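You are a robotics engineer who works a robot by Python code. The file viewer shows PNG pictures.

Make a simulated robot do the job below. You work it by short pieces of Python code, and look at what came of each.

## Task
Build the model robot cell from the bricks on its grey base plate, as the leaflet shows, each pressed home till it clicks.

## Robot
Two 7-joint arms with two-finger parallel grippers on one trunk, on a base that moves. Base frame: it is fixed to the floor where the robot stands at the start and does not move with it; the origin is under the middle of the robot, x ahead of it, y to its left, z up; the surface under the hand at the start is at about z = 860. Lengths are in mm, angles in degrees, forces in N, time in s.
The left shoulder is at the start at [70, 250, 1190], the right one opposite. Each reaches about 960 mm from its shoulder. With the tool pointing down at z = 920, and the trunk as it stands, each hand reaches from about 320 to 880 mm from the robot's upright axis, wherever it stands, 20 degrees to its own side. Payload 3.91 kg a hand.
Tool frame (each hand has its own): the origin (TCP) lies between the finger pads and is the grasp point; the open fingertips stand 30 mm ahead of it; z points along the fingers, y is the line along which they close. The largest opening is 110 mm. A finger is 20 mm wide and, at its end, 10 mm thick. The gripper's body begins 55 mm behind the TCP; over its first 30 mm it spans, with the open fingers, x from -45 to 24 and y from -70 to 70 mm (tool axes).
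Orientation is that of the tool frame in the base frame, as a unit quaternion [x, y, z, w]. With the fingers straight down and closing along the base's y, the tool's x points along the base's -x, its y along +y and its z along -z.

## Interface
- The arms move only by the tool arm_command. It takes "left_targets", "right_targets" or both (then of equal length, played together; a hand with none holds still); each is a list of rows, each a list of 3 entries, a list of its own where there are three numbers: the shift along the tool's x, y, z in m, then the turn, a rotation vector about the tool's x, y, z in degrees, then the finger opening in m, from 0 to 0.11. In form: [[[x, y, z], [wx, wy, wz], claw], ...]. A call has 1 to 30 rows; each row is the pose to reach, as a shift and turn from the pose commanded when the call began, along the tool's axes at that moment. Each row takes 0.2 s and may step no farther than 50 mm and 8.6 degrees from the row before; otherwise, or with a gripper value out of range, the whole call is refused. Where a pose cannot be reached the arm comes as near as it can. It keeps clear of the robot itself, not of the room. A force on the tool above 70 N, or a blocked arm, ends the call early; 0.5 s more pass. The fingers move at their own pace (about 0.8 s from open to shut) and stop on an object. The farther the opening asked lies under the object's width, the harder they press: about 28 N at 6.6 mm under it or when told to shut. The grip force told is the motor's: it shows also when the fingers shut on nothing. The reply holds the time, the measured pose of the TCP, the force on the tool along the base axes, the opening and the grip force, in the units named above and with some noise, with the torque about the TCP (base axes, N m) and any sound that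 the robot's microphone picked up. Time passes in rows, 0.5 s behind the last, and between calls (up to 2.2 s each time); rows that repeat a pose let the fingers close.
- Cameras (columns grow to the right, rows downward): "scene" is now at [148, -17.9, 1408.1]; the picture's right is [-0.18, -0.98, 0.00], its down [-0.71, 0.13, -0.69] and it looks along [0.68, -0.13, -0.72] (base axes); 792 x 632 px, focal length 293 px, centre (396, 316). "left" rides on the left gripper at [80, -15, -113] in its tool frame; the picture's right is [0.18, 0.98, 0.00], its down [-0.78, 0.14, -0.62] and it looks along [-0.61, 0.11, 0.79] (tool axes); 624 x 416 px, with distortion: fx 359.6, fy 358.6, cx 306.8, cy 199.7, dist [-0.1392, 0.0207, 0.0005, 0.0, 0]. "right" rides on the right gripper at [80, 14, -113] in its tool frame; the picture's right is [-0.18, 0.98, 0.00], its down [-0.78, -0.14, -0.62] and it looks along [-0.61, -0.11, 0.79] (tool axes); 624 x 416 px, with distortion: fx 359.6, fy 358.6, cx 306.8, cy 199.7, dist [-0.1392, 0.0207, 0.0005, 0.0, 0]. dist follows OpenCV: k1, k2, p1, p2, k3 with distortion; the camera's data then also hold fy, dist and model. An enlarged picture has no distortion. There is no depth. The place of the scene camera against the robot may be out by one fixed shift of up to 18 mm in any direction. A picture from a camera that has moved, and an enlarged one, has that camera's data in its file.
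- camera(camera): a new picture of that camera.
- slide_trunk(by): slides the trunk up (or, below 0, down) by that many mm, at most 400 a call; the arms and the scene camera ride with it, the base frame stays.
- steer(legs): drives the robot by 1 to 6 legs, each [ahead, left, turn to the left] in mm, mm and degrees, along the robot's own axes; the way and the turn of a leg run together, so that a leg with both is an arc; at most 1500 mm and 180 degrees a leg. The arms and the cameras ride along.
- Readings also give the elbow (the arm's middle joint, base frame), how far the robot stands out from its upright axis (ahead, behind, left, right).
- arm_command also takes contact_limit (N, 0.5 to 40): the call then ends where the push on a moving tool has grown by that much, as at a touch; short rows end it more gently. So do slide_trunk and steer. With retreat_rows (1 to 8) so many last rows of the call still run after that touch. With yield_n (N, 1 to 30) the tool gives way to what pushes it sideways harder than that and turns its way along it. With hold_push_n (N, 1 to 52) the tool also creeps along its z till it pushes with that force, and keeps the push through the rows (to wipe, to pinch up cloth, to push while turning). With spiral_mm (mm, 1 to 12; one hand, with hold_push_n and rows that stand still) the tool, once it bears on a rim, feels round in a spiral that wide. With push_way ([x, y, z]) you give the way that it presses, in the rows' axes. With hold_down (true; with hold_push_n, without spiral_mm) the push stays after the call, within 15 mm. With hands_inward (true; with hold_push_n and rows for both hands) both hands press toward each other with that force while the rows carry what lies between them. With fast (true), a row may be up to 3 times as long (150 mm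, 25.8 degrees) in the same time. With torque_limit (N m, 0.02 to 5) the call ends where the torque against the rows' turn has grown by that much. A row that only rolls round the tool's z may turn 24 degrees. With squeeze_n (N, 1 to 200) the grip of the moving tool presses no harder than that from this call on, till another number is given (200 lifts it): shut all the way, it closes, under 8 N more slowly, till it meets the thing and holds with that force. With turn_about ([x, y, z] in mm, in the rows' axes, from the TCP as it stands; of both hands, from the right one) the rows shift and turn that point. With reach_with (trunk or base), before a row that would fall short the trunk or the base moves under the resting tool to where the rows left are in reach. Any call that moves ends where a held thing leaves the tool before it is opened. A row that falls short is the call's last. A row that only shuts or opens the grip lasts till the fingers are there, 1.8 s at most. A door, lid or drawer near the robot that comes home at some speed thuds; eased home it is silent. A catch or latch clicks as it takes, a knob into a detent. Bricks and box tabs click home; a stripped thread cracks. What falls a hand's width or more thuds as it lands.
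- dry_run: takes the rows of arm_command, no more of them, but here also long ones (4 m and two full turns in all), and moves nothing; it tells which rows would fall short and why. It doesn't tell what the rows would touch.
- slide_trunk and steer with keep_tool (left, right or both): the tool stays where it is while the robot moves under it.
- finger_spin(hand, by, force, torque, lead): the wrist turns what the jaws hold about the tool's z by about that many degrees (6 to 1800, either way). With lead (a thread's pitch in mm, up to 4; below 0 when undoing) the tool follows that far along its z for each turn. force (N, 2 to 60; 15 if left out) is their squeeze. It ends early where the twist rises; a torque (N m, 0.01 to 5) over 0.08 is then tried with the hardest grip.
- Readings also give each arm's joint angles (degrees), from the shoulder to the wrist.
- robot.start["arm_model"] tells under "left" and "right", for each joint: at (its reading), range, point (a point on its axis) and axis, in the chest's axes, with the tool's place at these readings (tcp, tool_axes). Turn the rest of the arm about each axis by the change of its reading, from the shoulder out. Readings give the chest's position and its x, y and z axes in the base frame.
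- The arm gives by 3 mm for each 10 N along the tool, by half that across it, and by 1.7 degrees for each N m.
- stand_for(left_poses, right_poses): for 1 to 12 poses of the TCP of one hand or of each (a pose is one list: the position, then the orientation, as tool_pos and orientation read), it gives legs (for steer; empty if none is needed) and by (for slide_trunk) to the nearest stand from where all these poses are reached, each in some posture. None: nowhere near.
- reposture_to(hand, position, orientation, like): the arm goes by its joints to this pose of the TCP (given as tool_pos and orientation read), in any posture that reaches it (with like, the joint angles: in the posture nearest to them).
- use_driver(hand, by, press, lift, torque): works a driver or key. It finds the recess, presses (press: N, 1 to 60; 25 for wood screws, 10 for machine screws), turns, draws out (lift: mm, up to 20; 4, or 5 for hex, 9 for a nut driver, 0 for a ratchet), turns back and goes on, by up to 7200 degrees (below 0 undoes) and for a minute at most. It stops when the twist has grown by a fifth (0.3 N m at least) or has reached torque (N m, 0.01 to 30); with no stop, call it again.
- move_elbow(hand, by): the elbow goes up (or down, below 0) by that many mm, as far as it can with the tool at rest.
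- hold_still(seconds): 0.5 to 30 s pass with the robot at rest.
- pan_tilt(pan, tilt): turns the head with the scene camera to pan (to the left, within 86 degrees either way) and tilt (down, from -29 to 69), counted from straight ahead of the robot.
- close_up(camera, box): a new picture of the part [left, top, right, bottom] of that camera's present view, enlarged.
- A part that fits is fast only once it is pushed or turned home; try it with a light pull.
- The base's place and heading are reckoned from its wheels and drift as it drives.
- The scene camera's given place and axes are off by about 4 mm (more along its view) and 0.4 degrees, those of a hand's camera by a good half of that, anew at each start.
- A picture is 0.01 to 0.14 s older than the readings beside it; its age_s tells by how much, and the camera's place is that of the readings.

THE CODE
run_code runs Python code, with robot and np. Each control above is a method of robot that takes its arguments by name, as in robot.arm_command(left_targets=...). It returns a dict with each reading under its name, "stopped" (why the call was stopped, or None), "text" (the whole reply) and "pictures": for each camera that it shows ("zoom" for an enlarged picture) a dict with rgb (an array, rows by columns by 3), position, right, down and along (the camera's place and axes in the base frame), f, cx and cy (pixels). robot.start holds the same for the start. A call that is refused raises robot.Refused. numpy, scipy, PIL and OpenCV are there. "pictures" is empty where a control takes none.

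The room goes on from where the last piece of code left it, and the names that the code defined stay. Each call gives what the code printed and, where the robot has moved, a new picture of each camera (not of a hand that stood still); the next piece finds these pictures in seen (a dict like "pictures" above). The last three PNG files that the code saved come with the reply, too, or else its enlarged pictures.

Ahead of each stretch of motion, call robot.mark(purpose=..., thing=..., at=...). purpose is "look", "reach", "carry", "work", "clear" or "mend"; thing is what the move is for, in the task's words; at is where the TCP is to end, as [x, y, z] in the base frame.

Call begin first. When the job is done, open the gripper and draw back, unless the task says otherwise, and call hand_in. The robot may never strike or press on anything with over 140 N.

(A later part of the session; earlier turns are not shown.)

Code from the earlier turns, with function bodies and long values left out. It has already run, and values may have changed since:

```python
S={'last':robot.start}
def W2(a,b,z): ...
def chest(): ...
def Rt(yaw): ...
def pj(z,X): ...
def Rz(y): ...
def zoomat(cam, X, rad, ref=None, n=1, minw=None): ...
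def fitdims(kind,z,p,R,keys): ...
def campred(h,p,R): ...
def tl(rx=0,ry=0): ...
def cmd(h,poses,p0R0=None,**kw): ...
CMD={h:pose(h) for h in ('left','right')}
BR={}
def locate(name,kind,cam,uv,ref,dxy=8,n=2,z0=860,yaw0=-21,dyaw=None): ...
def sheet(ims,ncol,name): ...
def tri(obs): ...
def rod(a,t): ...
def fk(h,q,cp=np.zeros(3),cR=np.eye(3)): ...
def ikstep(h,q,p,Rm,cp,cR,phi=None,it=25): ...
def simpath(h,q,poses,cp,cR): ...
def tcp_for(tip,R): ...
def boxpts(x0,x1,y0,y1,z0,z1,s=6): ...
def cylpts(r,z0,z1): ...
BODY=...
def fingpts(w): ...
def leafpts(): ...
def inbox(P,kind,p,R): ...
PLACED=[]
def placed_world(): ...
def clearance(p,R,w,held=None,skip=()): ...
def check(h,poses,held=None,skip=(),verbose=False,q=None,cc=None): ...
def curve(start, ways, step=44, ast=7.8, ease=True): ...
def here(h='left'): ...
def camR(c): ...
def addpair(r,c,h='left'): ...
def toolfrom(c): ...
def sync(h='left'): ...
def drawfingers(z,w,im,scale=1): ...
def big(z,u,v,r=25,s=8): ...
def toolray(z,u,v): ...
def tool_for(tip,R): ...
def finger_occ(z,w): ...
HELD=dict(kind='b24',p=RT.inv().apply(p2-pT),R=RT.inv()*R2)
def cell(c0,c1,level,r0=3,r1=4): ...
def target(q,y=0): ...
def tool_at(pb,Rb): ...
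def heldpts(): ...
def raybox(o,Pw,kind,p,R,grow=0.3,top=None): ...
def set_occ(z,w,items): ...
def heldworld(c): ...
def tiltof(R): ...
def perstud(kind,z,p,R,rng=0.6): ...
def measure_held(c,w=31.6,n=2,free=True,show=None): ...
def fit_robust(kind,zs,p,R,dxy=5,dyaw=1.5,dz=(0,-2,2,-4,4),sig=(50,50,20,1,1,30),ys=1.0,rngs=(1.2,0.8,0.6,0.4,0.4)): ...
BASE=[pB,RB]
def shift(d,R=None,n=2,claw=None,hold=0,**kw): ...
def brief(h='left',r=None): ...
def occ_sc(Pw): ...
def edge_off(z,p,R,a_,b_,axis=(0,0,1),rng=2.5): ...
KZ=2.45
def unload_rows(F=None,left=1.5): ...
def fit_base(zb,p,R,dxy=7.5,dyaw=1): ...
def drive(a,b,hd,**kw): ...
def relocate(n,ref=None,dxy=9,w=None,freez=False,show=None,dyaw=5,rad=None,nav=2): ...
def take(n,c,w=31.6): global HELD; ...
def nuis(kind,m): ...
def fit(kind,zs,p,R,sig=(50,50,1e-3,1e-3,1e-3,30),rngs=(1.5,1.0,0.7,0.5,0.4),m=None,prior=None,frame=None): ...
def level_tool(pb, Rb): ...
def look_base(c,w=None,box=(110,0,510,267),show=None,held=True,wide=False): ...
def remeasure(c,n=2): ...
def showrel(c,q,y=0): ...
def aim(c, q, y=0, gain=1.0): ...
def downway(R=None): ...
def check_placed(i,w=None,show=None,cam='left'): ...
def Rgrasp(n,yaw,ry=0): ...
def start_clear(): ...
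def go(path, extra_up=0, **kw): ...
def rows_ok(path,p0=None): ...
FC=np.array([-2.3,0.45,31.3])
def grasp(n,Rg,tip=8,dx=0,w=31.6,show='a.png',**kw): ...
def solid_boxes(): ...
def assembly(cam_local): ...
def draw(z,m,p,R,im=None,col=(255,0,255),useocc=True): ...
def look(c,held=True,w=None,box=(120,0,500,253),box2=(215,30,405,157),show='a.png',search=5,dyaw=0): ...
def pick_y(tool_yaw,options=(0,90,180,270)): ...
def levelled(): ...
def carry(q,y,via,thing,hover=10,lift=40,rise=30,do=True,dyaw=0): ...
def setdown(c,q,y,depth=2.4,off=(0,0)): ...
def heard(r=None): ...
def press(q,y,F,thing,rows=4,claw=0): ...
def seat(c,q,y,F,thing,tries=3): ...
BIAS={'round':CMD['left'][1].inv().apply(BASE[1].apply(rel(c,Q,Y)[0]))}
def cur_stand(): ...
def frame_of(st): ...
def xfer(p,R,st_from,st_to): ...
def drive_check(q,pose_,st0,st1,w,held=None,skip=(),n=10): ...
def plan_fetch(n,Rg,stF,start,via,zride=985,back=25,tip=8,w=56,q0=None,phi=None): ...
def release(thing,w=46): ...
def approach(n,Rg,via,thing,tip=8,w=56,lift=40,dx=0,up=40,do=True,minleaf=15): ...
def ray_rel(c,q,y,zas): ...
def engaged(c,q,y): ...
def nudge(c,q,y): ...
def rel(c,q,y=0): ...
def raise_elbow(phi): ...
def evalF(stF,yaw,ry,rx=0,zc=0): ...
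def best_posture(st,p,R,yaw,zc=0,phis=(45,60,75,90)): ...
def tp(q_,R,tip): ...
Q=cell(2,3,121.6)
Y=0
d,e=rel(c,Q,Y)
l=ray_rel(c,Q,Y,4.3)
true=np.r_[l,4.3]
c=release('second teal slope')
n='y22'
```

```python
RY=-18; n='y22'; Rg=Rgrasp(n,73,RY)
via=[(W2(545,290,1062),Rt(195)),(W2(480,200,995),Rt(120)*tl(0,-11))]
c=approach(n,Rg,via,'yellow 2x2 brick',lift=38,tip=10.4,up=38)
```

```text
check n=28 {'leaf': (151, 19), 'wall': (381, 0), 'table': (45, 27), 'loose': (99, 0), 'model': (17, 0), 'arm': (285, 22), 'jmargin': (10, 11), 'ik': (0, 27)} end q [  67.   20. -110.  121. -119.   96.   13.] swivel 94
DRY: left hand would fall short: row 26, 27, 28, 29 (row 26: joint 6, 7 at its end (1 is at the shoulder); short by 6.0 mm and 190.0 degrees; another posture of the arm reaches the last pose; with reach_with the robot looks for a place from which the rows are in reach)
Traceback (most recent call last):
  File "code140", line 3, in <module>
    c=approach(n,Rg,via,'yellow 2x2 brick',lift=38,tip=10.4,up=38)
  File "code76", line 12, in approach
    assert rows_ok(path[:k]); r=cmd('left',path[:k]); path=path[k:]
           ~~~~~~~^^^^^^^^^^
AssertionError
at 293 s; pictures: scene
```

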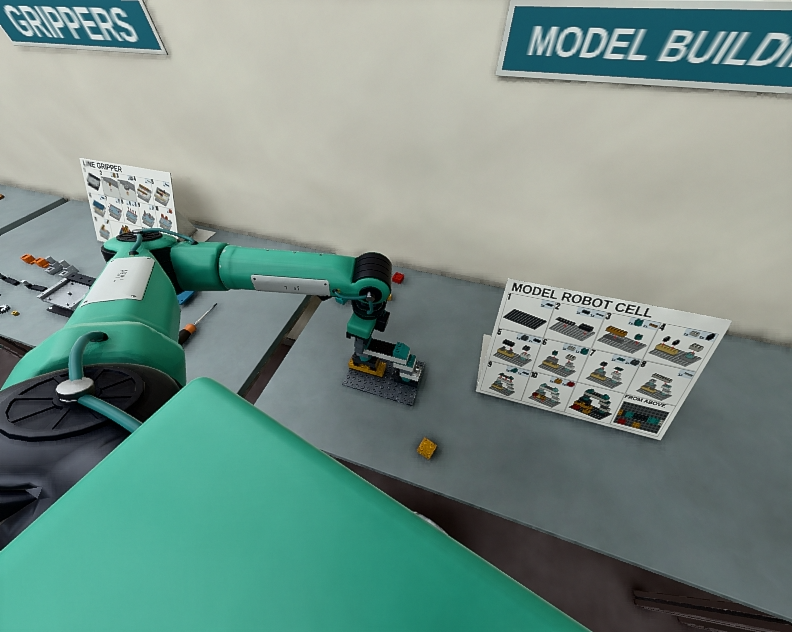

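```python
Rg=Rgrasp(n,163,RY)
via=[(W2(540,280,1058),Rt(222))]
c=approach(n,Rg,via,'yellow 2x2 brick',lift=38,tip=10.4,up=38)
```

```text
check n=17 {'leaf': (102, 16), 'wall': (381, 0), 'table': (45, 16), 'loose': (99, 0), 'model': (16, 0), 'arm': (228, 16), 'jmargin': (10, 7), 'ik': (0, 16)} end q [  57.   33.  -93.  117. -106.   87.   81.] swivel 102
t=297.1 ab=[469.8 165.3 936.7] F=[0.3, -0.1, 0.3] Fm=None T=[-0.01, -0.01, 0.02] w=55.5 g=0.0 q=[57, 33, -93, 117, -106, 87, 81] sw=102 clr=232 stopped=None
y22 [458.1 163.5 860.3] yaw -17.0 shift [-0.6 -5.8  1.3] 0.96 0.065
at 297 s; pictures: scene, left, b.png
```

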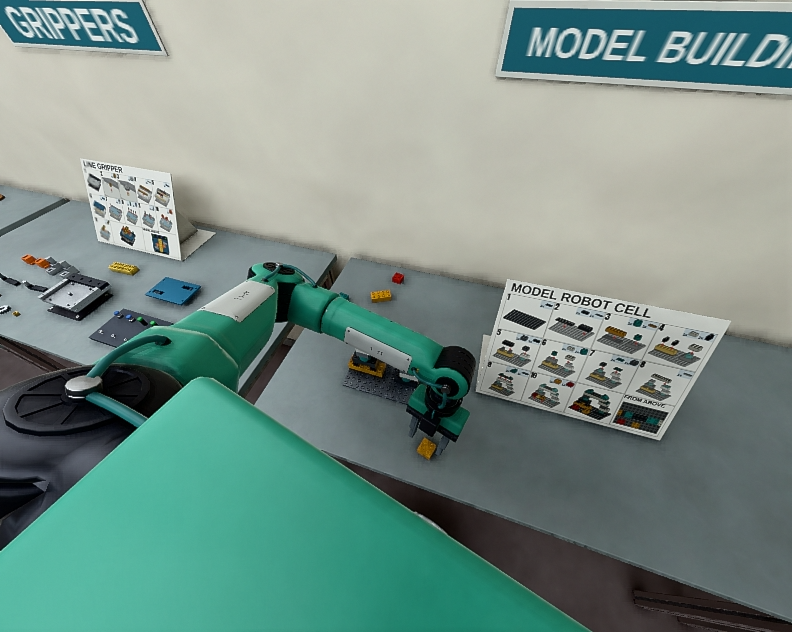

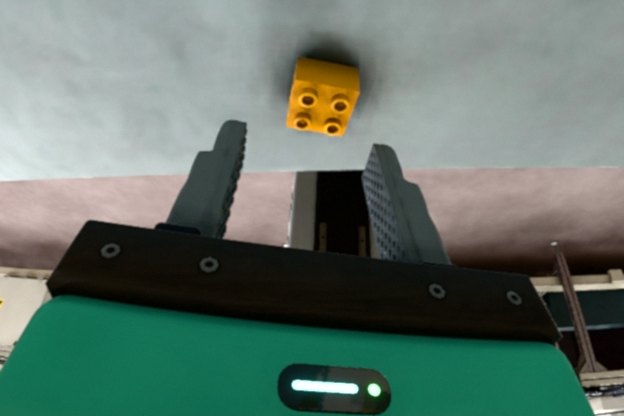

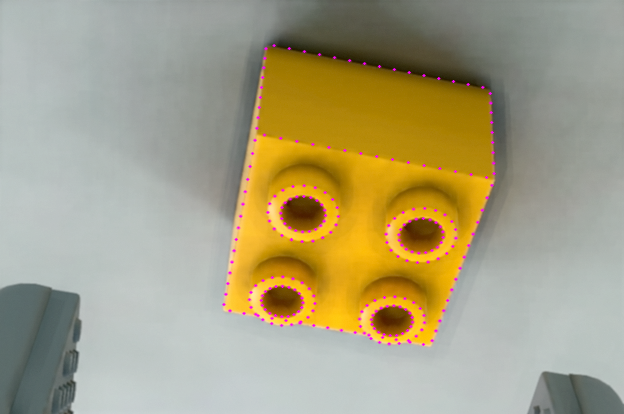

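```python
def armmodel(path,q=None):
    cp,cR=chest(); out=[]
    for q_,e,sw,ac in simpath('left',q if q is not None else S['last']['left_joint angles'],path,cp,cR):
        pts=fk('left',q_,cp,cR)[2]; t=np.linspace(0,1,30)[:,None]; Pw=np.vstack([pts[1]+(pts[3]-pts[1])*t,pts[3]+(pts[5]-pts[3])*t])
        out.append(min(inbox(Pw,*it) for it in placed_world()))
    return int(min(out))
Rg=Rgrasp(n,163,RY); pg=tool_for(BR[n]['p']+[0,0,10.4],Rg)
am=armmodel(curve(here(),[(pg,Rg,45)])); print('forearm axis to model',am); assert am>90
BR[n]['p'][2]=859.6
c=grasp(n,Rg,tip=10.4,dx=-3,show='b.png'); HELD['lev']=levelled()
fw=CMD['left'][1].apply(FC+np.array([[10,0,0],[-10,0,0]]))+CMD['left'][0]; print('tip corners over the foot',(fw[:,2]-heldworld(c)[1][2]).round(1))
Q=cell(5,6,0,0,1); Y=pick_y(0); print(Y)
via=[(W2(470,235,965),Rt(85)*tl(0,RY)),(W2(520,315,965),Rt(10)*tl(0,RY))]
pth=carry(Q,Y,via,'yellow 2x2 brick',lift=35,hover=11,rise=18,do=False); print(armmodel(pth))
```

```text
forearm axis to model 111
clear {'leaf': 85, 'wall': 435, 'table': 7, 'loose': 99, 'model': 69}
t=298.9 ab=[465.5 159.1 899.2] F=[0.2, 0.3, 0.3] Fm=None T=[0.01, -0.04, -0.02] w=30.6 g=27.9 q=[54, 31, -95, 113, -110, 84, 79] sw=103 clr=215 stopped=None
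held y22 foot rel tips [ 5.26 -0.07  9.17] tilt [0.22 0.48] yaw -17.9 tool yaw 162.81 0.92 0.083
tip corners over the foot [ 7.2 13.5]
90
check n=25 {'leaf': (86, 0), 'wall': (436, 1), 'table': (4, 0), 'loose': (99, 0), 'model': (7, 24), 'arm': (212, 0), 'jmargin': (7, 21), 'ik': (0, 24)} end q [  85.   48. -136.  128. -149.   62.  -63.] swivel 62
114
at 299 s; pictures: scene, left, b.png
```

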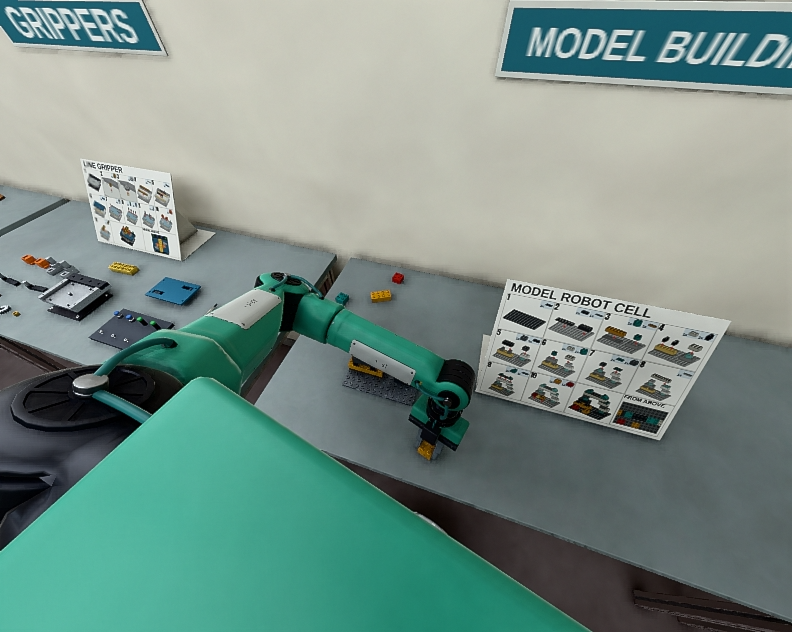

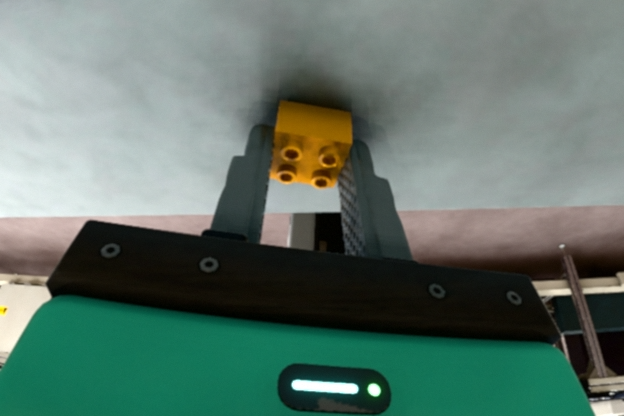

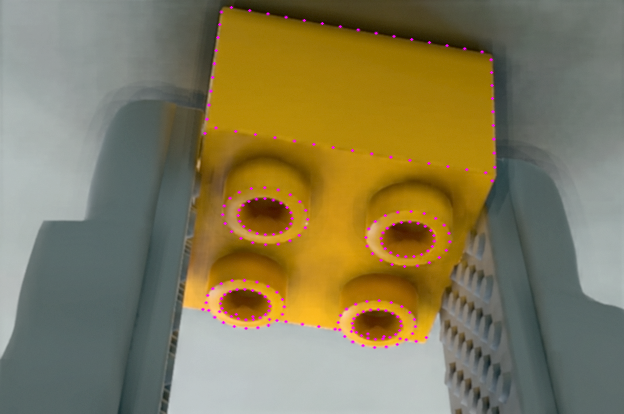

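```python
BASE[0]=W2(614.5,317.5,858.7); BASE[1]=Rz(89.7-21); BIAS.pop('b22',None)
via=[(W2(478,235,955),Rt(90)*tl(0,RY)),(W2(535,312,948),Rt(12)*tl(0,RY))]
pth=carry(Q,Y,via,'yellow 2x2 brick',lift=30,hover=11,rise=14,do=False)
check('left',[(p,R,HELD['w']) for p,R,_ in pth],held=heldpts(),skip=(n,),verbose=True); print(armmodel(pth), rows_ok(pth))
```

```text
check n=25 {'leaf': (86, 0), 'wall': (436, 1), 'table': (4, 0), 'loose': (99, 0), 'model': (6, 24), 'arm': (212, 0), 'jmargin': (10, 20), 'ik': (0, 24)} end q [  85.   49. -136.  128. -149.   62.  -63.] swivel 62
0 [467. 159. 903.] [  55.   31.  -95.  113. -109.   85.   78.] 102 {'leaf': 86, 'wall': 435, 'table': 3, 'loose': 99, 'model': 72, 'arm': 212, 'jmargin': 30, 'ik': 0}
1 [467. 162. 927.] [  57.   32.  -94.  115. -107.   87.   78.] 102 {'leaf': 97, 'wall': 435, 'table': 26, 'loose': 99, 'model': 75, 'arm': 223, 'jmargin': 28, 'ik': 0}
2 [468. 169. 931.] [  58.   32.  -95.  116. -107.   88.   72.] 100 {'leaf': 101, 'wall': 437, 'table': 31, 'loose': 99, 'model': 71, 'arm': 227, 'jmargin': 26, 'ik': 0}
3 [469. 177. 934.] [  59.   32.  -97.  117. -107.   89.   66.] 99 {'leaf': 101, 'wall': 442, 'table': 34, 'loose': 99, 'model': 68, 'arm': 231, 'jmargin': 25, 'ik': 0}
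4 [471. 185. 937.] [  61.   32.  -98.  118. -107.   91.   60.] 98 {'leaf': 103, 'wall': 449, 'table': 37, 'loose': 99, 'model': 65, 'arm': 236, 'jmargin': 24, 'ik': 0}
5 [472. 192. 940.] [  62.   32.  -99.  119. -108.   92.   54.] 97 {'leaf': 108, 'wall': 459, 'table': 40, 'loose': 99, 'model': 63, 'arm': 241, 'jmargin': 23, 'ik': 0}
6 [473. 200. 943.] [  63.   32. -101.  120. -109.   93.   47.] 96 {'leaf': 117, 'wall': 470, 'table': 42, 'loose': 99, 'model': 63, 'arm': 248, 'jmargin': 22, 'ik': 0}
7 [474. 208. 945.] [  65.   33. -103.  121. -110.   93.   41.] 94 {'leaf': 127, 'wall': 484, 'table': 45, 'loose': 99, 'model': 64, 'arm': 255, 'jmargin': 21, 'ik': 0}
8 [475. 216. 948.] [  66.   33. -104.  122. -112.   94.   35.] 93 {'leaf': 140, 'wall': 499, 'table': 48, 'loose': 99, 'model': 65, 'arm': 263, 'jmargin': 21, 'ik': 0}
9 [476. 223. 951.] [  67.   33. -106.  124. -113.   94.   30.] 92 {'leaf': 154, 'wall': 507, 'table': 51, 'loose': 99, 'model': 62, 'arm': 271, 'jmargin': 20, 'ik': 0}
10 [477. 231. 954.] [  69.   34. -108.  125. -115.   94.   24.] 90 {'leaf': 169, 'wall': 513, 'table': 53, 'loose': 99, 'model': 59, 'arm': 280, 'jmargin': 18, 'ik': 0}
11 [481. 239. 955.] [  70.   35. -110.  127. -117.   94.   17.] 89 {'leaf': 183, 'wall': 514, 'table': 55, 'loose': 99, 'model': 55, 'arm': 286, 'jmargin': 17, 'ik': 0}
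12 [486. 246. 954.] [  71.   35. -112.  128. -120.   93.   10.] 87 {'leaf': 185, 'wall': 508, 'table': 54, 'loose': 99, 'model': 51, 'arm': 291, 'jmargin': 16, 'ik': 0}
13 [492. 253. 953.] [  72.   36. -114.  129. -122.   92.    4.] 85 {'leaf': 187, 'wall': 504, 'table': 53, 'loose': 99, 'model': 47, 'arm': 296, 'jmargin': 15, 'ik': 0}
14 [497. 261. 953.] [  74.   37. -116.  130. -125.   91.   -3.] 83 {'leaf': 189, 'wall': 501, 'table': 53, 'loose': 99, 'model': 44, 'arm': 301, 'jmargin': 14, 'ik': 0}
15 [502. 268. 952.] [  75.   39. -118.  130. -128.   89.  -10.] 81 {'leaf': 193, 'wall': 499, 'table': 52, 'loose': 99, 'model': 42, 'arm': 306, 'jmargin': 13, 'ik': 0}
16 [508. 275. 951.] [  77.   40. -120.  131. -131.   87.  -17.] 79 {'leaf': 197, 'wall': 498, 'table': 51, 'loose': 99, 'model': 40, 'arm': 312, 'jmargin': 12, 'ik': 0}
17 [513. 283. 951.] [  78.   42. -123.  132. -134.   84.  -24.] 77 {'leaf': 203, 'wall': 495, 'table': 51, 'loose': 99, 'model': 36, 'arm': 318, 'jmargin': 11, 'ik': 0}
18 [519. 290. 950.] [  80.   43. -125.  133. -136.   82.  -31.] 74 {'leaf': 209, 'wall': 492, 'table': 50, 'loose': 99, 'model': 33, 'arm': 324, 'jmargin': 11, 'ik': 0}
19 [524. 297. 949.] [  81.   45. -128.  133. -139.   78.  -38.] 72 {'leaf': 212, 'wall': 490, 'table': 49, 'loose': 99, 'model': 31, 'arm': 331, 'jmargin': 10, 'ik': 0}
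20 [530. 305. 949.] [  83.   47. -130.  134. -142.   75.  -45.] 69 {'leaf': 216, 'wall': 489, 'table': 49, 'loose': 99, 'model': 29, 'arm': 337, 'jmargin': 10, 'ik': 0}
21 [536. 311. 946.] [  85.   49. -133.  133. -144.   71.  -53.] 67 {'leaf': 218, 'wall': 487, 'table': 46, 'loose': 99, 'model': 27, 'arm': 342, 'jmargin': 10, 'ik': 0}
22 [549. 315. 936.] [  86.   49. -135.  131. -146.   66.  -60.] 64 {'leaf': 214, 'wall': 479, 'table': 36, 'loose': 99, 'model': 20, 'arm': 338, 'jmargin': 12, 'ik': 0}
23 [556. 317. 919.] [  85.   49. -136.  129. -148.   63.  -64.] 62 {'leaf': 209, 'wall': 475, 'table': 19, 'loose': 99, 'model': 10, 'arm': 332, 'jmargin': 10, 'ik': 0}
24 [557. 317. 915.] [  85.   49. -136.  128. -149.   62.  -63.] 62 {'leaf': 208, 'wall': 475, 'table': 15, 'loose': 99, 'model': 6, 'arm': 330, 'jmargin': 10, 'ik': 0}
check n=25 {'leaf': (86, 0), 'wall': (436, 1), 'table': (4, 0), 'loose': (99, 0), 'model': (6, 24), 'arm': (212, 0), 'jmargin': (10, 20), 'ik': (0, 24)} end q [  85.   49. -136.  128. -149.   62.  -63.] swivel 62
113 True
at 299 s; pictures: scene
```

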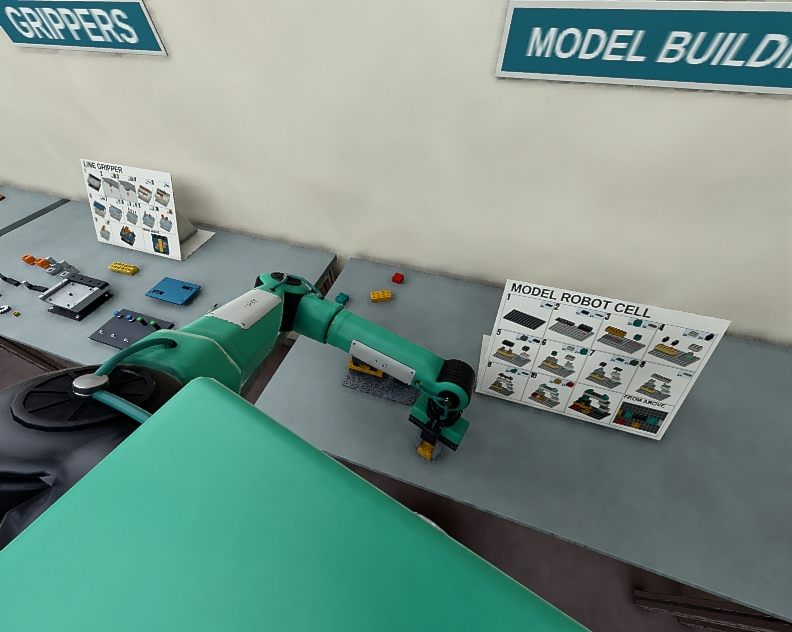

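```python
c=carry(Q,Y,via,'yellow 2x2 brick',lift=30,hover=11,rise=14,dyaw=0.7)
```

```text
check n=25 {'leaf': (86, 0), 'wall': (436, 1), 'table': (4, 0), 'loose': (99, 0), 'model': (6, 24), 'arm': (212, 0), 'jmargin': (10, 20), 'ik': (0, 24)} end q [  85.   49. -136.  128. -149.   62.  -63.] swivel 62
t=304.4 ab=[556.1 317.3 914.4] F=[-0.8, 0.4, -0.4] Fm=None T=[-0.02, 0.03, -0.01] w=30.6 g=28.2 q=[77, 53, -126, 129, -150, 67, -70] sw=70 clr=335 stopped=None
held moved [-0.06  0.1   0.07] [-0.06 -0.48 -0.01] foot rel tips [5.2  0.04 9.24] 0.9 0.05 [-0.02 -0.    0.06]
base [618.71 317.92 860.1 ] 89.66 [-0.29 -0.05] 1618 0.74 0.111
rel [-0.2   2.62  9.98] [-0.68  0.11 -0.14]
at 304 s; pictures: scene, left, a.png
```

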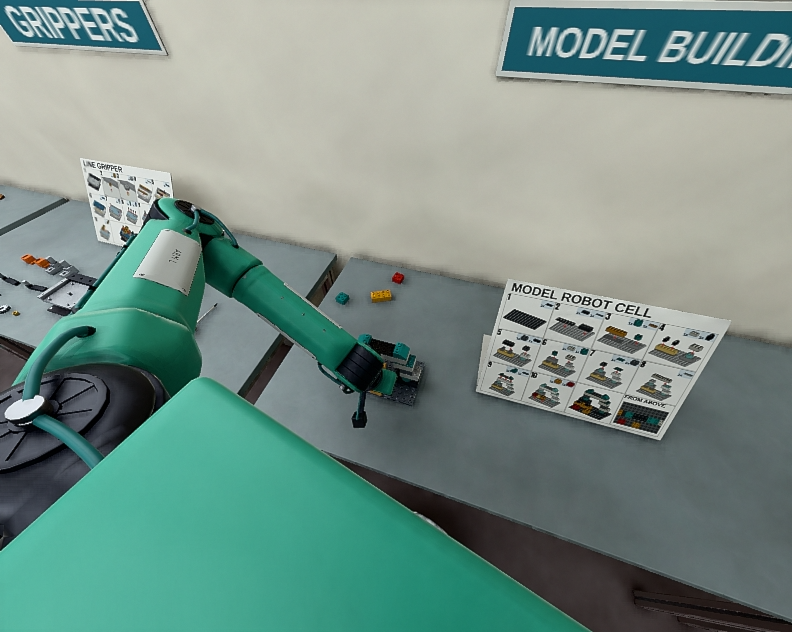

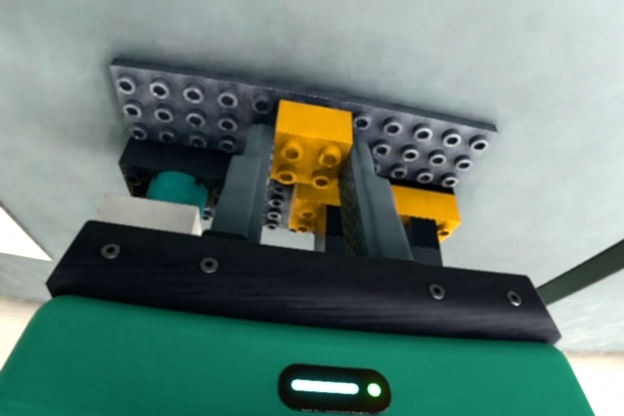

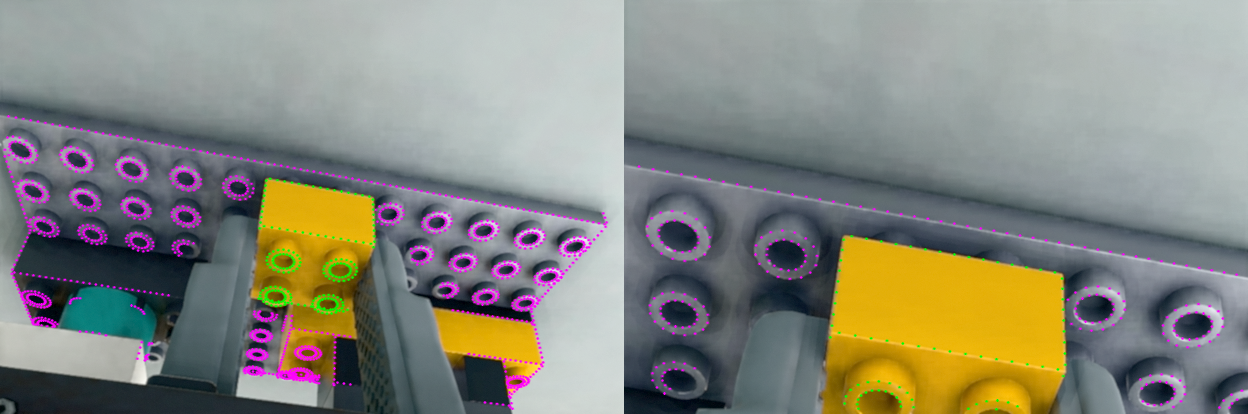

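```python
look.__defaults__=(True,None,(100,20,510,293),(160,50,460,250),'a.png',5,0)
look(c,search=2); showrel(c,Q,Y)
c=setdown(c,Q,Y,off=(0,0.25)); print(engaged(c,Q,Y), ray_rel(c,Q,Y,4.3), ray_rel(c,Q,Y,3.3))
```

```text
base [618.71 317.95 860.08] 89.66 [-0.32 -0.07] 2408 0.72 0.109
rel [-0.22  2.61 10.03] [-0.66  0.13 -0.15]
t=305.2 ab=[558.6 316.8 908.8] F=[0.0, -0.1, 3.1] Fm=None T=[0.0, -0.03, -0.01] w=30.6 g=27.7 q=[76, 53, -126, 128, -150, 66, -70] sw=70 clr=332 stopped=None
held moved [ 0.04 -0.   -0.06] [-0.04 -0.   -0.04] foot rel tips [5.24 0.03 9.18] 0.93 0.048 [-0.01 -0.02  0.07]
base [617.47 318.25 859.92] 89.73 [-0.36  0.01] 2174 0.75 0.099
rel [0.57 0.08 3.57] [-0.78  0.07  0.03]
False [0.4472019 0.9538076] [ 0.61814603 -0.2381143 ]
at 305 s; pictures: scene, left, a.png
```

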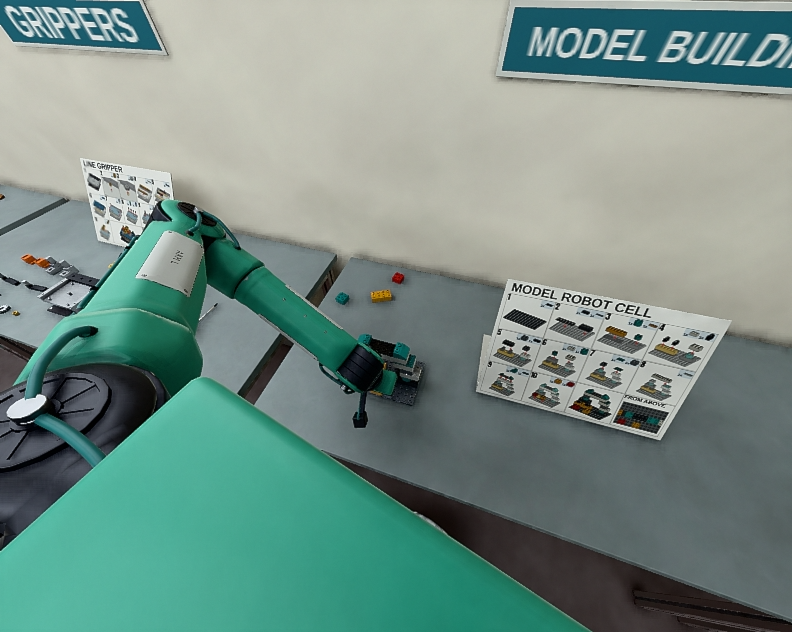

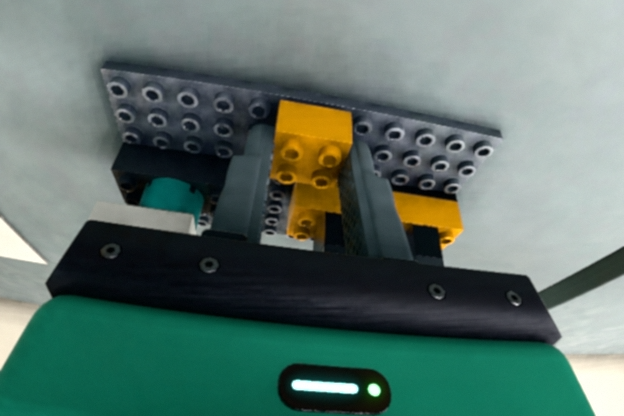

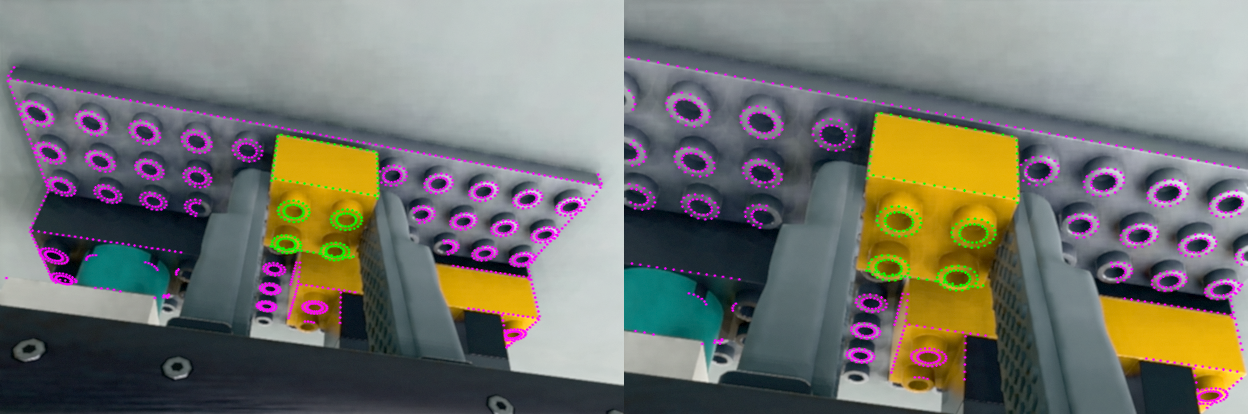

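```python
def nudge2(c,q,y,zt=4.15,dn0=1.8):
    F=S['last']['left_ft_force'][2]; d,e=rel(c,q,y); pa,Ra=aim(c,q,y); l=ray_rel(c,q,y,zt)
    pa=pa+BASE[1].apply([d[0]-l[0],d[1]-l[1],0]); up=max(0,F/KZ-0.1); print('off by',l.round(2))
    r=cmd('left',[(pa+[0,0,up],Ra,0),(pa+[0,0,up],Ra,0),(pa+[0,0,up-dn0],Ra,0)]); brief(); c=sync()
    remeasure(c); look(c,search=3); showrel(c,q,y); return c
c=nudge2(c,Q,Y); print(engaged(c,Q,Y), ray_rel(c,Q,Y,4.3), ray_rel(c,Q,Y,3.3))
```

```text
off by [0.47 0.78]
t=306.1 ab=[560.4 317.5 908.5] F=[-0.2, 1.5, 1.3] Fm=None T=[0.04, -0.01, -0.02] w=30.6 g=27.8 q=[76, 53, -126, 128, -150, 66, -70] sw=70 clr=330 stopped=None
held moved [-0.02  0.02  0.01] [-0.06 -0.03 -0.04] foot rel tips [5.22 0.05 9.18] 0.93 0.051 [-0.01 -0.01  0.06]
base [616.48 318.81 860.68] 89.75 [-0.29 -0.01] 2190 0.76 0.098
rel [-0.   -1.01  2.75] [-0.62 -0.04  0.04]
False [-0.26721489  0.82446175] [-0.0966462  -0.36042176]
at 306 s; pictures: scene, a.png
```

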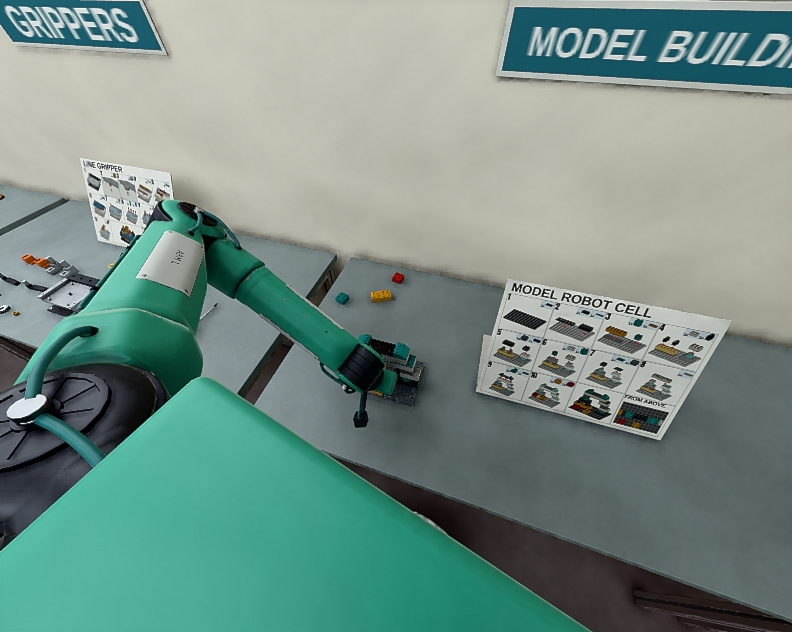

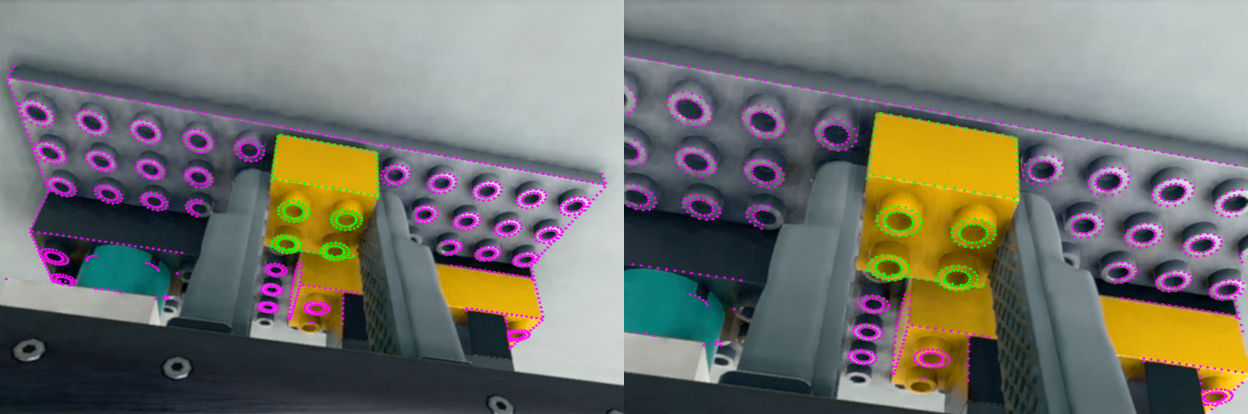

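```python
c=press(Q,Y,21,'yellow 2x2 brick'); print(heard(), ray_rel(c,Q,Y,0))
```

```text
t=307.1 ab=[559.  316.3 905.3] F=[1.5, 3.1, 21.5] Fm=[1.64, 2.35, 13.15] T=[0.11, 0.02, -0.08] w=30.6 g=27.5 q=[76, 53, -126, 127, -150, 66, -70] sw=70 clr=329 stopped=None
   >> ['heard: click']
held moved [-0.22  0.07  0.28] [-0.05  0.05 -0.06] foot rel tips [5.   0.13 9.46] 0.88 0.062 [-0.01 -0.01  0.07]
base [617.03 318.21 860.82] 89.64 [-0.38 -0.01] 2075 0.76 0.1
rel [ 0.08 -1.33 -0.72] [-0.81 -0.04  0.09]
True [-0.04803118 -0.47005658]
at 307 s; pictures: scene, left, a.png
```

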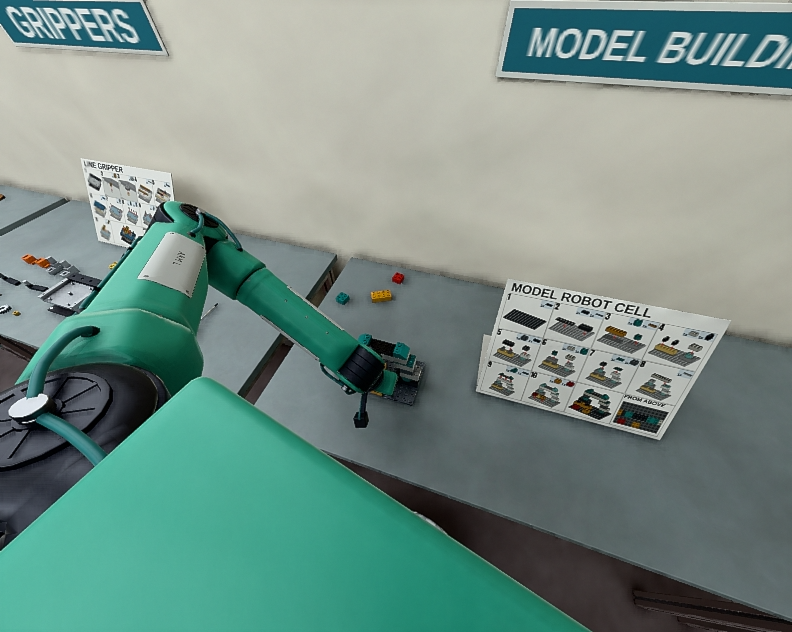

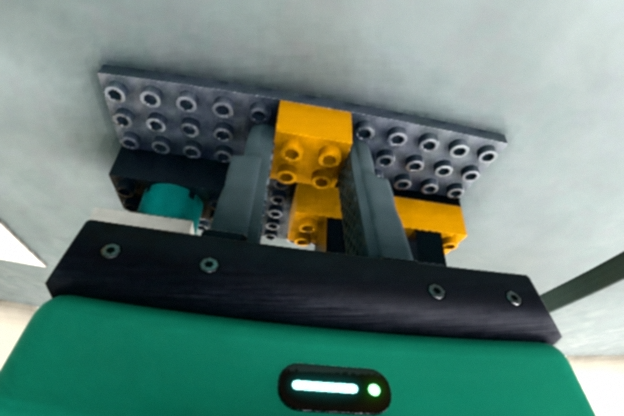

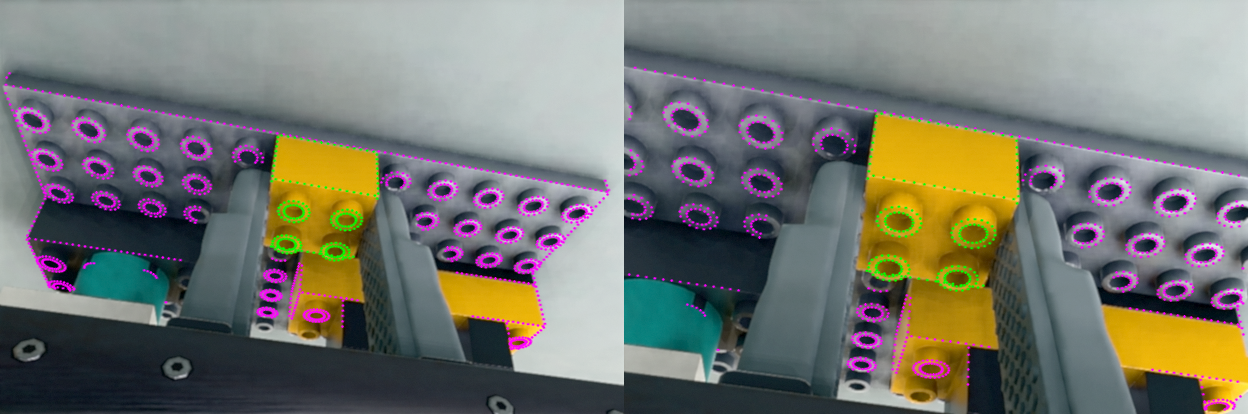

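```python
PLACED.append(('b22',Q,Y)); BIAS['b22']=toolfrom(c)[1].inv().apply(BASE[1].apply([0.04,-1.1,-0.72])); print(BIAS['b22'])
c=release('yellow 2x2 brick')
n='red'; BR[n]['p']=BR[n]['p']+W2(1.5,-3,0); BR[n]['p'][2]=859
Rg=Rgrasp(n,-10,RY)
for via in ([(W2(545,325,1000),Rt(0)*tl(0,RY)),(W2(560,335,1075),Rt(0)*tl(0,-12)),(W2(700,355,1075),Rt(-3)*tl(0,-14)),(W2(900,385,985),Rg)],
            [(W2(545,380,975),Rt(0)*tl(0,RY)),(W2(560,440,1040),Rt(0)*tl(0,-12)),(W2(700,440,1040),Rt(-3)*tl(0,-14)),(W2(900,405,975),Rg)]):
    pth=approach(n,Rg,via,'red 2x2 brick',lift=25,tip=10.4,up=38,do=False); print(armmodel(pth),rows_ok(pth))
    cp,cR=chest(); q=simpath('left',S['last']['left_joint angles'],pth,cp,cR)[-1][0]
    pg=tool_for(BR[n]['p']+[0,0,10.4],Rg)+Rg.apply([1,0,0])*[1,1,0]*(-3)
    check('left',curve(pth[-1],[(pg,Rg,45)]),skip=(n,),q=q); print(rows_ok(pth+[(pg,Rg,45)]))
```

```text
[-0.82286005  0.02322251  1.025847  ]
t=308.0 ab=[558.5 315.7 905.5] F=[-0.7, -0.2, -0.1] Fm=None T=[0.01, -0.02, -0.01] w=45.3 g=0.0 q=[76, 53, -126, 128, -150, 66, -70] sw=70 clr=328 stopped=None
check n=16 {'leaf': (218, 0), 'wall': (59, 15), 'table': (45, 15), 'loose': (59, 13), 'model': (18, 0), 'arm': (311, 10), 'jmargin': (4, 2), 'ik': (0, 15)} end q [  79.   37. -112.   51.  -85.   45. -161.] swivel 67
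132 True
check n=3 {'leaf': (283, 2), 'wall': (57, 2), 'table': (7, 2), 'loose': (57, 2), 'model': (169, 2), 'arm': (349, 0), 'jmargin': (8, 2), 'ik': (0, 2)} end q [  75.   33. -111.   45.  -83.   43. -164.] swivel 66
True
check n=16 {'leaf': (225, 0), 'wall': (59, 15), 'table': (45, 15), 'loose': (54, 13), 'model': (18, 0), 'arm': (343, 12), 'jmargin': (6, 3), 'ik': (0, 15)} end q [  80.   36. -115.   51.  -83.   44. -161.] swivel 64
132 True
check n=3 {'leaf': (283, 2), 'wall': (57, 2), 'table': (7, 2), 'loose': (57, 2), 'model': (169, 2), 'arm': (349, 0), 'jmargin': (7, 2), 'ik': (0, 2)} end q [  76.   33. -114.   45.  -81.   42. -165.] swivel 64
True
at 308 s; pictures: scene, left
```

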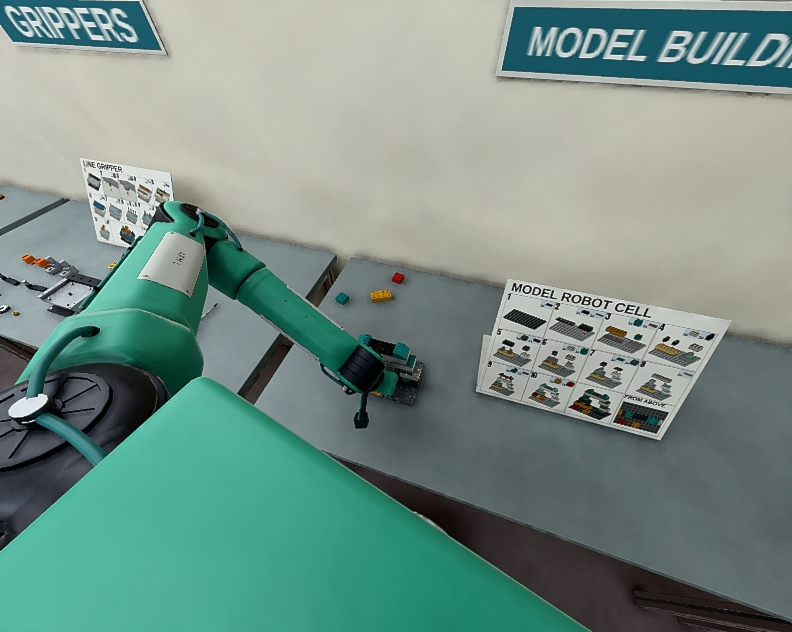

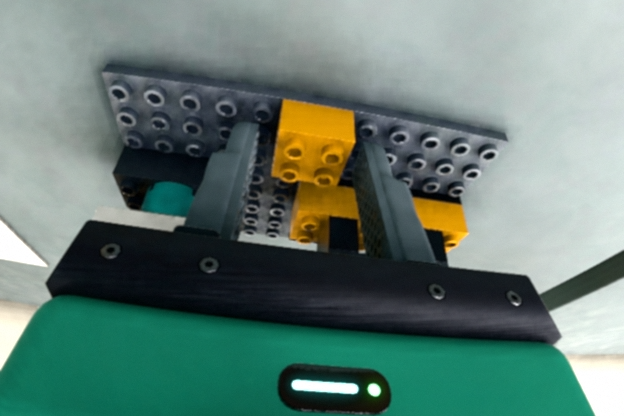

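```python
via=[(W2(556,325,1000),Rt(0)*tl(0,-14)),(W2(572,335,1078),Rt(0)*tl(0,-6)),(W2(700,355,1072),Rt(-3)*tl(0,-9)),(W2(900,385,985),Rg)]
pth=approach(n,Rg,via,'red 2x2 brick',lift=25,tip=10.4,up=38,do=False)
w_=check('left',pth,skip=(n,),verbose=True)
mm=[clearance(p,R,c_)['model'] for p,R,c_ in pth]; assert min(mm[1:])>=14, mm
c=approach(n,Rg,via,'red 2x2 brick',lift=25,tip=10.4,up=38)
```

```text
check n=16 {'leaf': (216, 0), 'wall': (59, 15), 'table': (45, 15), 'loose': (59, 13), 'model': (15, 0), 'arm': (310, 9), 'jmargin': (8, 2), 'ik': (0, 15)} end q [  79.   37. -112.   51.  -85.   45. -161.] swivel 67
0 [559. 316. 912.] [  76.   53. -126.  128. -149.   66.  -70.] 70 {'leaf': 205, 'wall': 473, 'table': 20, 'loose': 99, 'model': 4, 'arm': 327, 'jmargin': 14, 'ik': 0}
1 [558. 318. 945.] [  80.   55. -125.  131. -144.   68.  -73.] 71 {'leaf': 216, 'wall': 473, 'table': 53, 'loose': 99, 'model': 14, 'arm': 339, 'jmargin': 12, 'ik': 0}
2 [557. 323. 985.] [  86.   58. -124.  135. -136.   68.  -78.] 72 {'leaf': 227, 'wall': 471, 'table': 93, 'loose': 99, 'model': 25, 'arm': 354, 'jmargin': 9, 'ik': 0}
3 [ 561.  328. 1024.] [  93.   61. -123.  136. -124.   69.  -84.] 73 {'leaf': 238, 'wall': 463, 'table': 132, 'loose': 99, 'model': 23, 'arm': 363, 'jmargin': 7, 'ik': 0}
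4 [ 570.  333. 1062.] [  99.   63. -121.  136. -112.   71.  -91.] 75 {'leaf': 249, 'wall': 449, 'table': 170, 'loose': 99, 'model': 26, 'arm': 368, 'jmargin': 8, 'ik': 0}
5 [ 597.  339. 1077.] [ 101.   64. -119.  132. -106.   71.  -98.] 76 {'leaf': 246, 'wall': 418, 'table': 185, 'loose': 99, 'model': 34, 'arm': 359, 'jmargin': 12, 'ik': 0}
6 [ 637.  345. 1075.] [ 101.   63. -119.  126. -105.   70. -104.] 75 {'leaf': 232, 'wall': 381, 'table': 183, 'loose': 99, 'model': 31, 'arm': 344, 'jmargin': 18, 'ik': 0}
7 [ 678.  352. 1073.] [ 101.   62. -119.  119. -103.   68. -110.] 74 {'leaf': 223, 'wall': 342, 'table': 181, 'loose': 99, 'model': 50, 'arm': 332, 'jmargin': 24, 'ik': 0}
8 [ 717.  357. 1064.] [ 100.   60. -119.  113. -103.   65. -115.] 73 {'leaf': 218, 'wall': 303, 'table': 173, 'loose': 99, 'model': 83, 'arm': 322, 'jmargin': 28, 'ik': 0}
9 [ 754.  363. 1049.] [  98.   58. -119.  106. -103.   62. -120.] 72 {'leaf': 219, 'wall': 267, 'table': 157, 'loose': 99, 'model': 112, 'arm': 314, 'jmargin': 28, 'ik': 0}
10 [ 791.  369. 1032.] [  96.   55. -118.   99. -102.   58. -125.] 71 {'leaf': 225, 'wall': 230, 'table': 140, 'loose': 99, 'model': 95, 'arm': 310, 'jmargin': 28, 'ik': 0}
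11 [ 828.  374. 1016.] [  93.   53. -118.   92. -101.   54. -131.] 69 {'leaf': 235, 'wall': 194, 'table': 124, 'loose': 99, 'model': 92, 'arm': 310, 'jmargin': 29, 'ik': 0}
12 [ 865.  380. 1000.] [  90.   50. -117.   84.  -99.   51. -137.] 68 {'leaf': 247, 'wall': 158, 'table': 108, 'loose': 99, 'model': 106, 'arm': 315, 'jmargin': 29, 'ik': 0}
13 [901. 385. 983.] [  87.   46. -116.   75.  -96.   48. -144.] 67 {'leaf': 262, 'wall': 122, 'table': 90, 'loose': 68, 'model': 131, 'arm': 324, 'jmargin': 28, 'ik': 0}
14 [934. 390. 959.] [  83.   42. -114.   64.  -91.   46. -152.] 66 {'leaf': 275, 'wall': 90, 'table': 67, 'loose': 58, 'model': 155, 'arm': 335, 'jmargin': 20, 'ik': 0}
15 [961. 394. 939.] [  80.   37. -112.   53.  -86.   45. -159.] 67 {'leaf': 286, 'wall': 63, 'table': 47, 'loose': 65, 'model': 176, 'arm': 346, 'jmargin': 12, 'ik': 0}
16 [965. 394. 936.] [  79.   37. -112.   51.  -85.   45. -161.] 67 {'leaf': 288, 'wall': 59, 'table': 44, 'loose': 67, 'model': 179, 'arm': 348, 'jmargin': 11, 'ik': 0}
check n=17 {'leaf': (206, 0), 'wall': (59, 16), 'table': (20, 0), 'loose': (59, 14), 'model': (5, 0), 'arm': (310, 10), 'jmargin': (8, 3), 'ik': (0, 16)} end q [  79.   37. -112.   51.  -85.   45. -161.] swivel 67
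check n=16 {'leaf': (216, 0), 'wall': (59, 15), 'table': (45, 15), 'loose': (59, 13), 'model': (15, 0), 'arm': (310, 9), 'jmargin': (8, 2), 'ik': (0, 15)} end q [  79.   37. -112.   51.  -85.   45. -161.] swivel 67
t=311.9 ab=[966.2 395.4 935. ] F=[-0.8, 0.0, -0.3] Fm=None T=[-0.01, 0.03, 0.02] w=55.2 g=0.0 q=[78, 38, -110, 52, -86, 46, -161] sw=69 clr=352 stopped=None
red [982.4 391.  859. ] yaw -10.2 shift [ 5.5 -1.5  0. ] 0.9 0.07
at 312 s; pictures: scene, left, b.png
```

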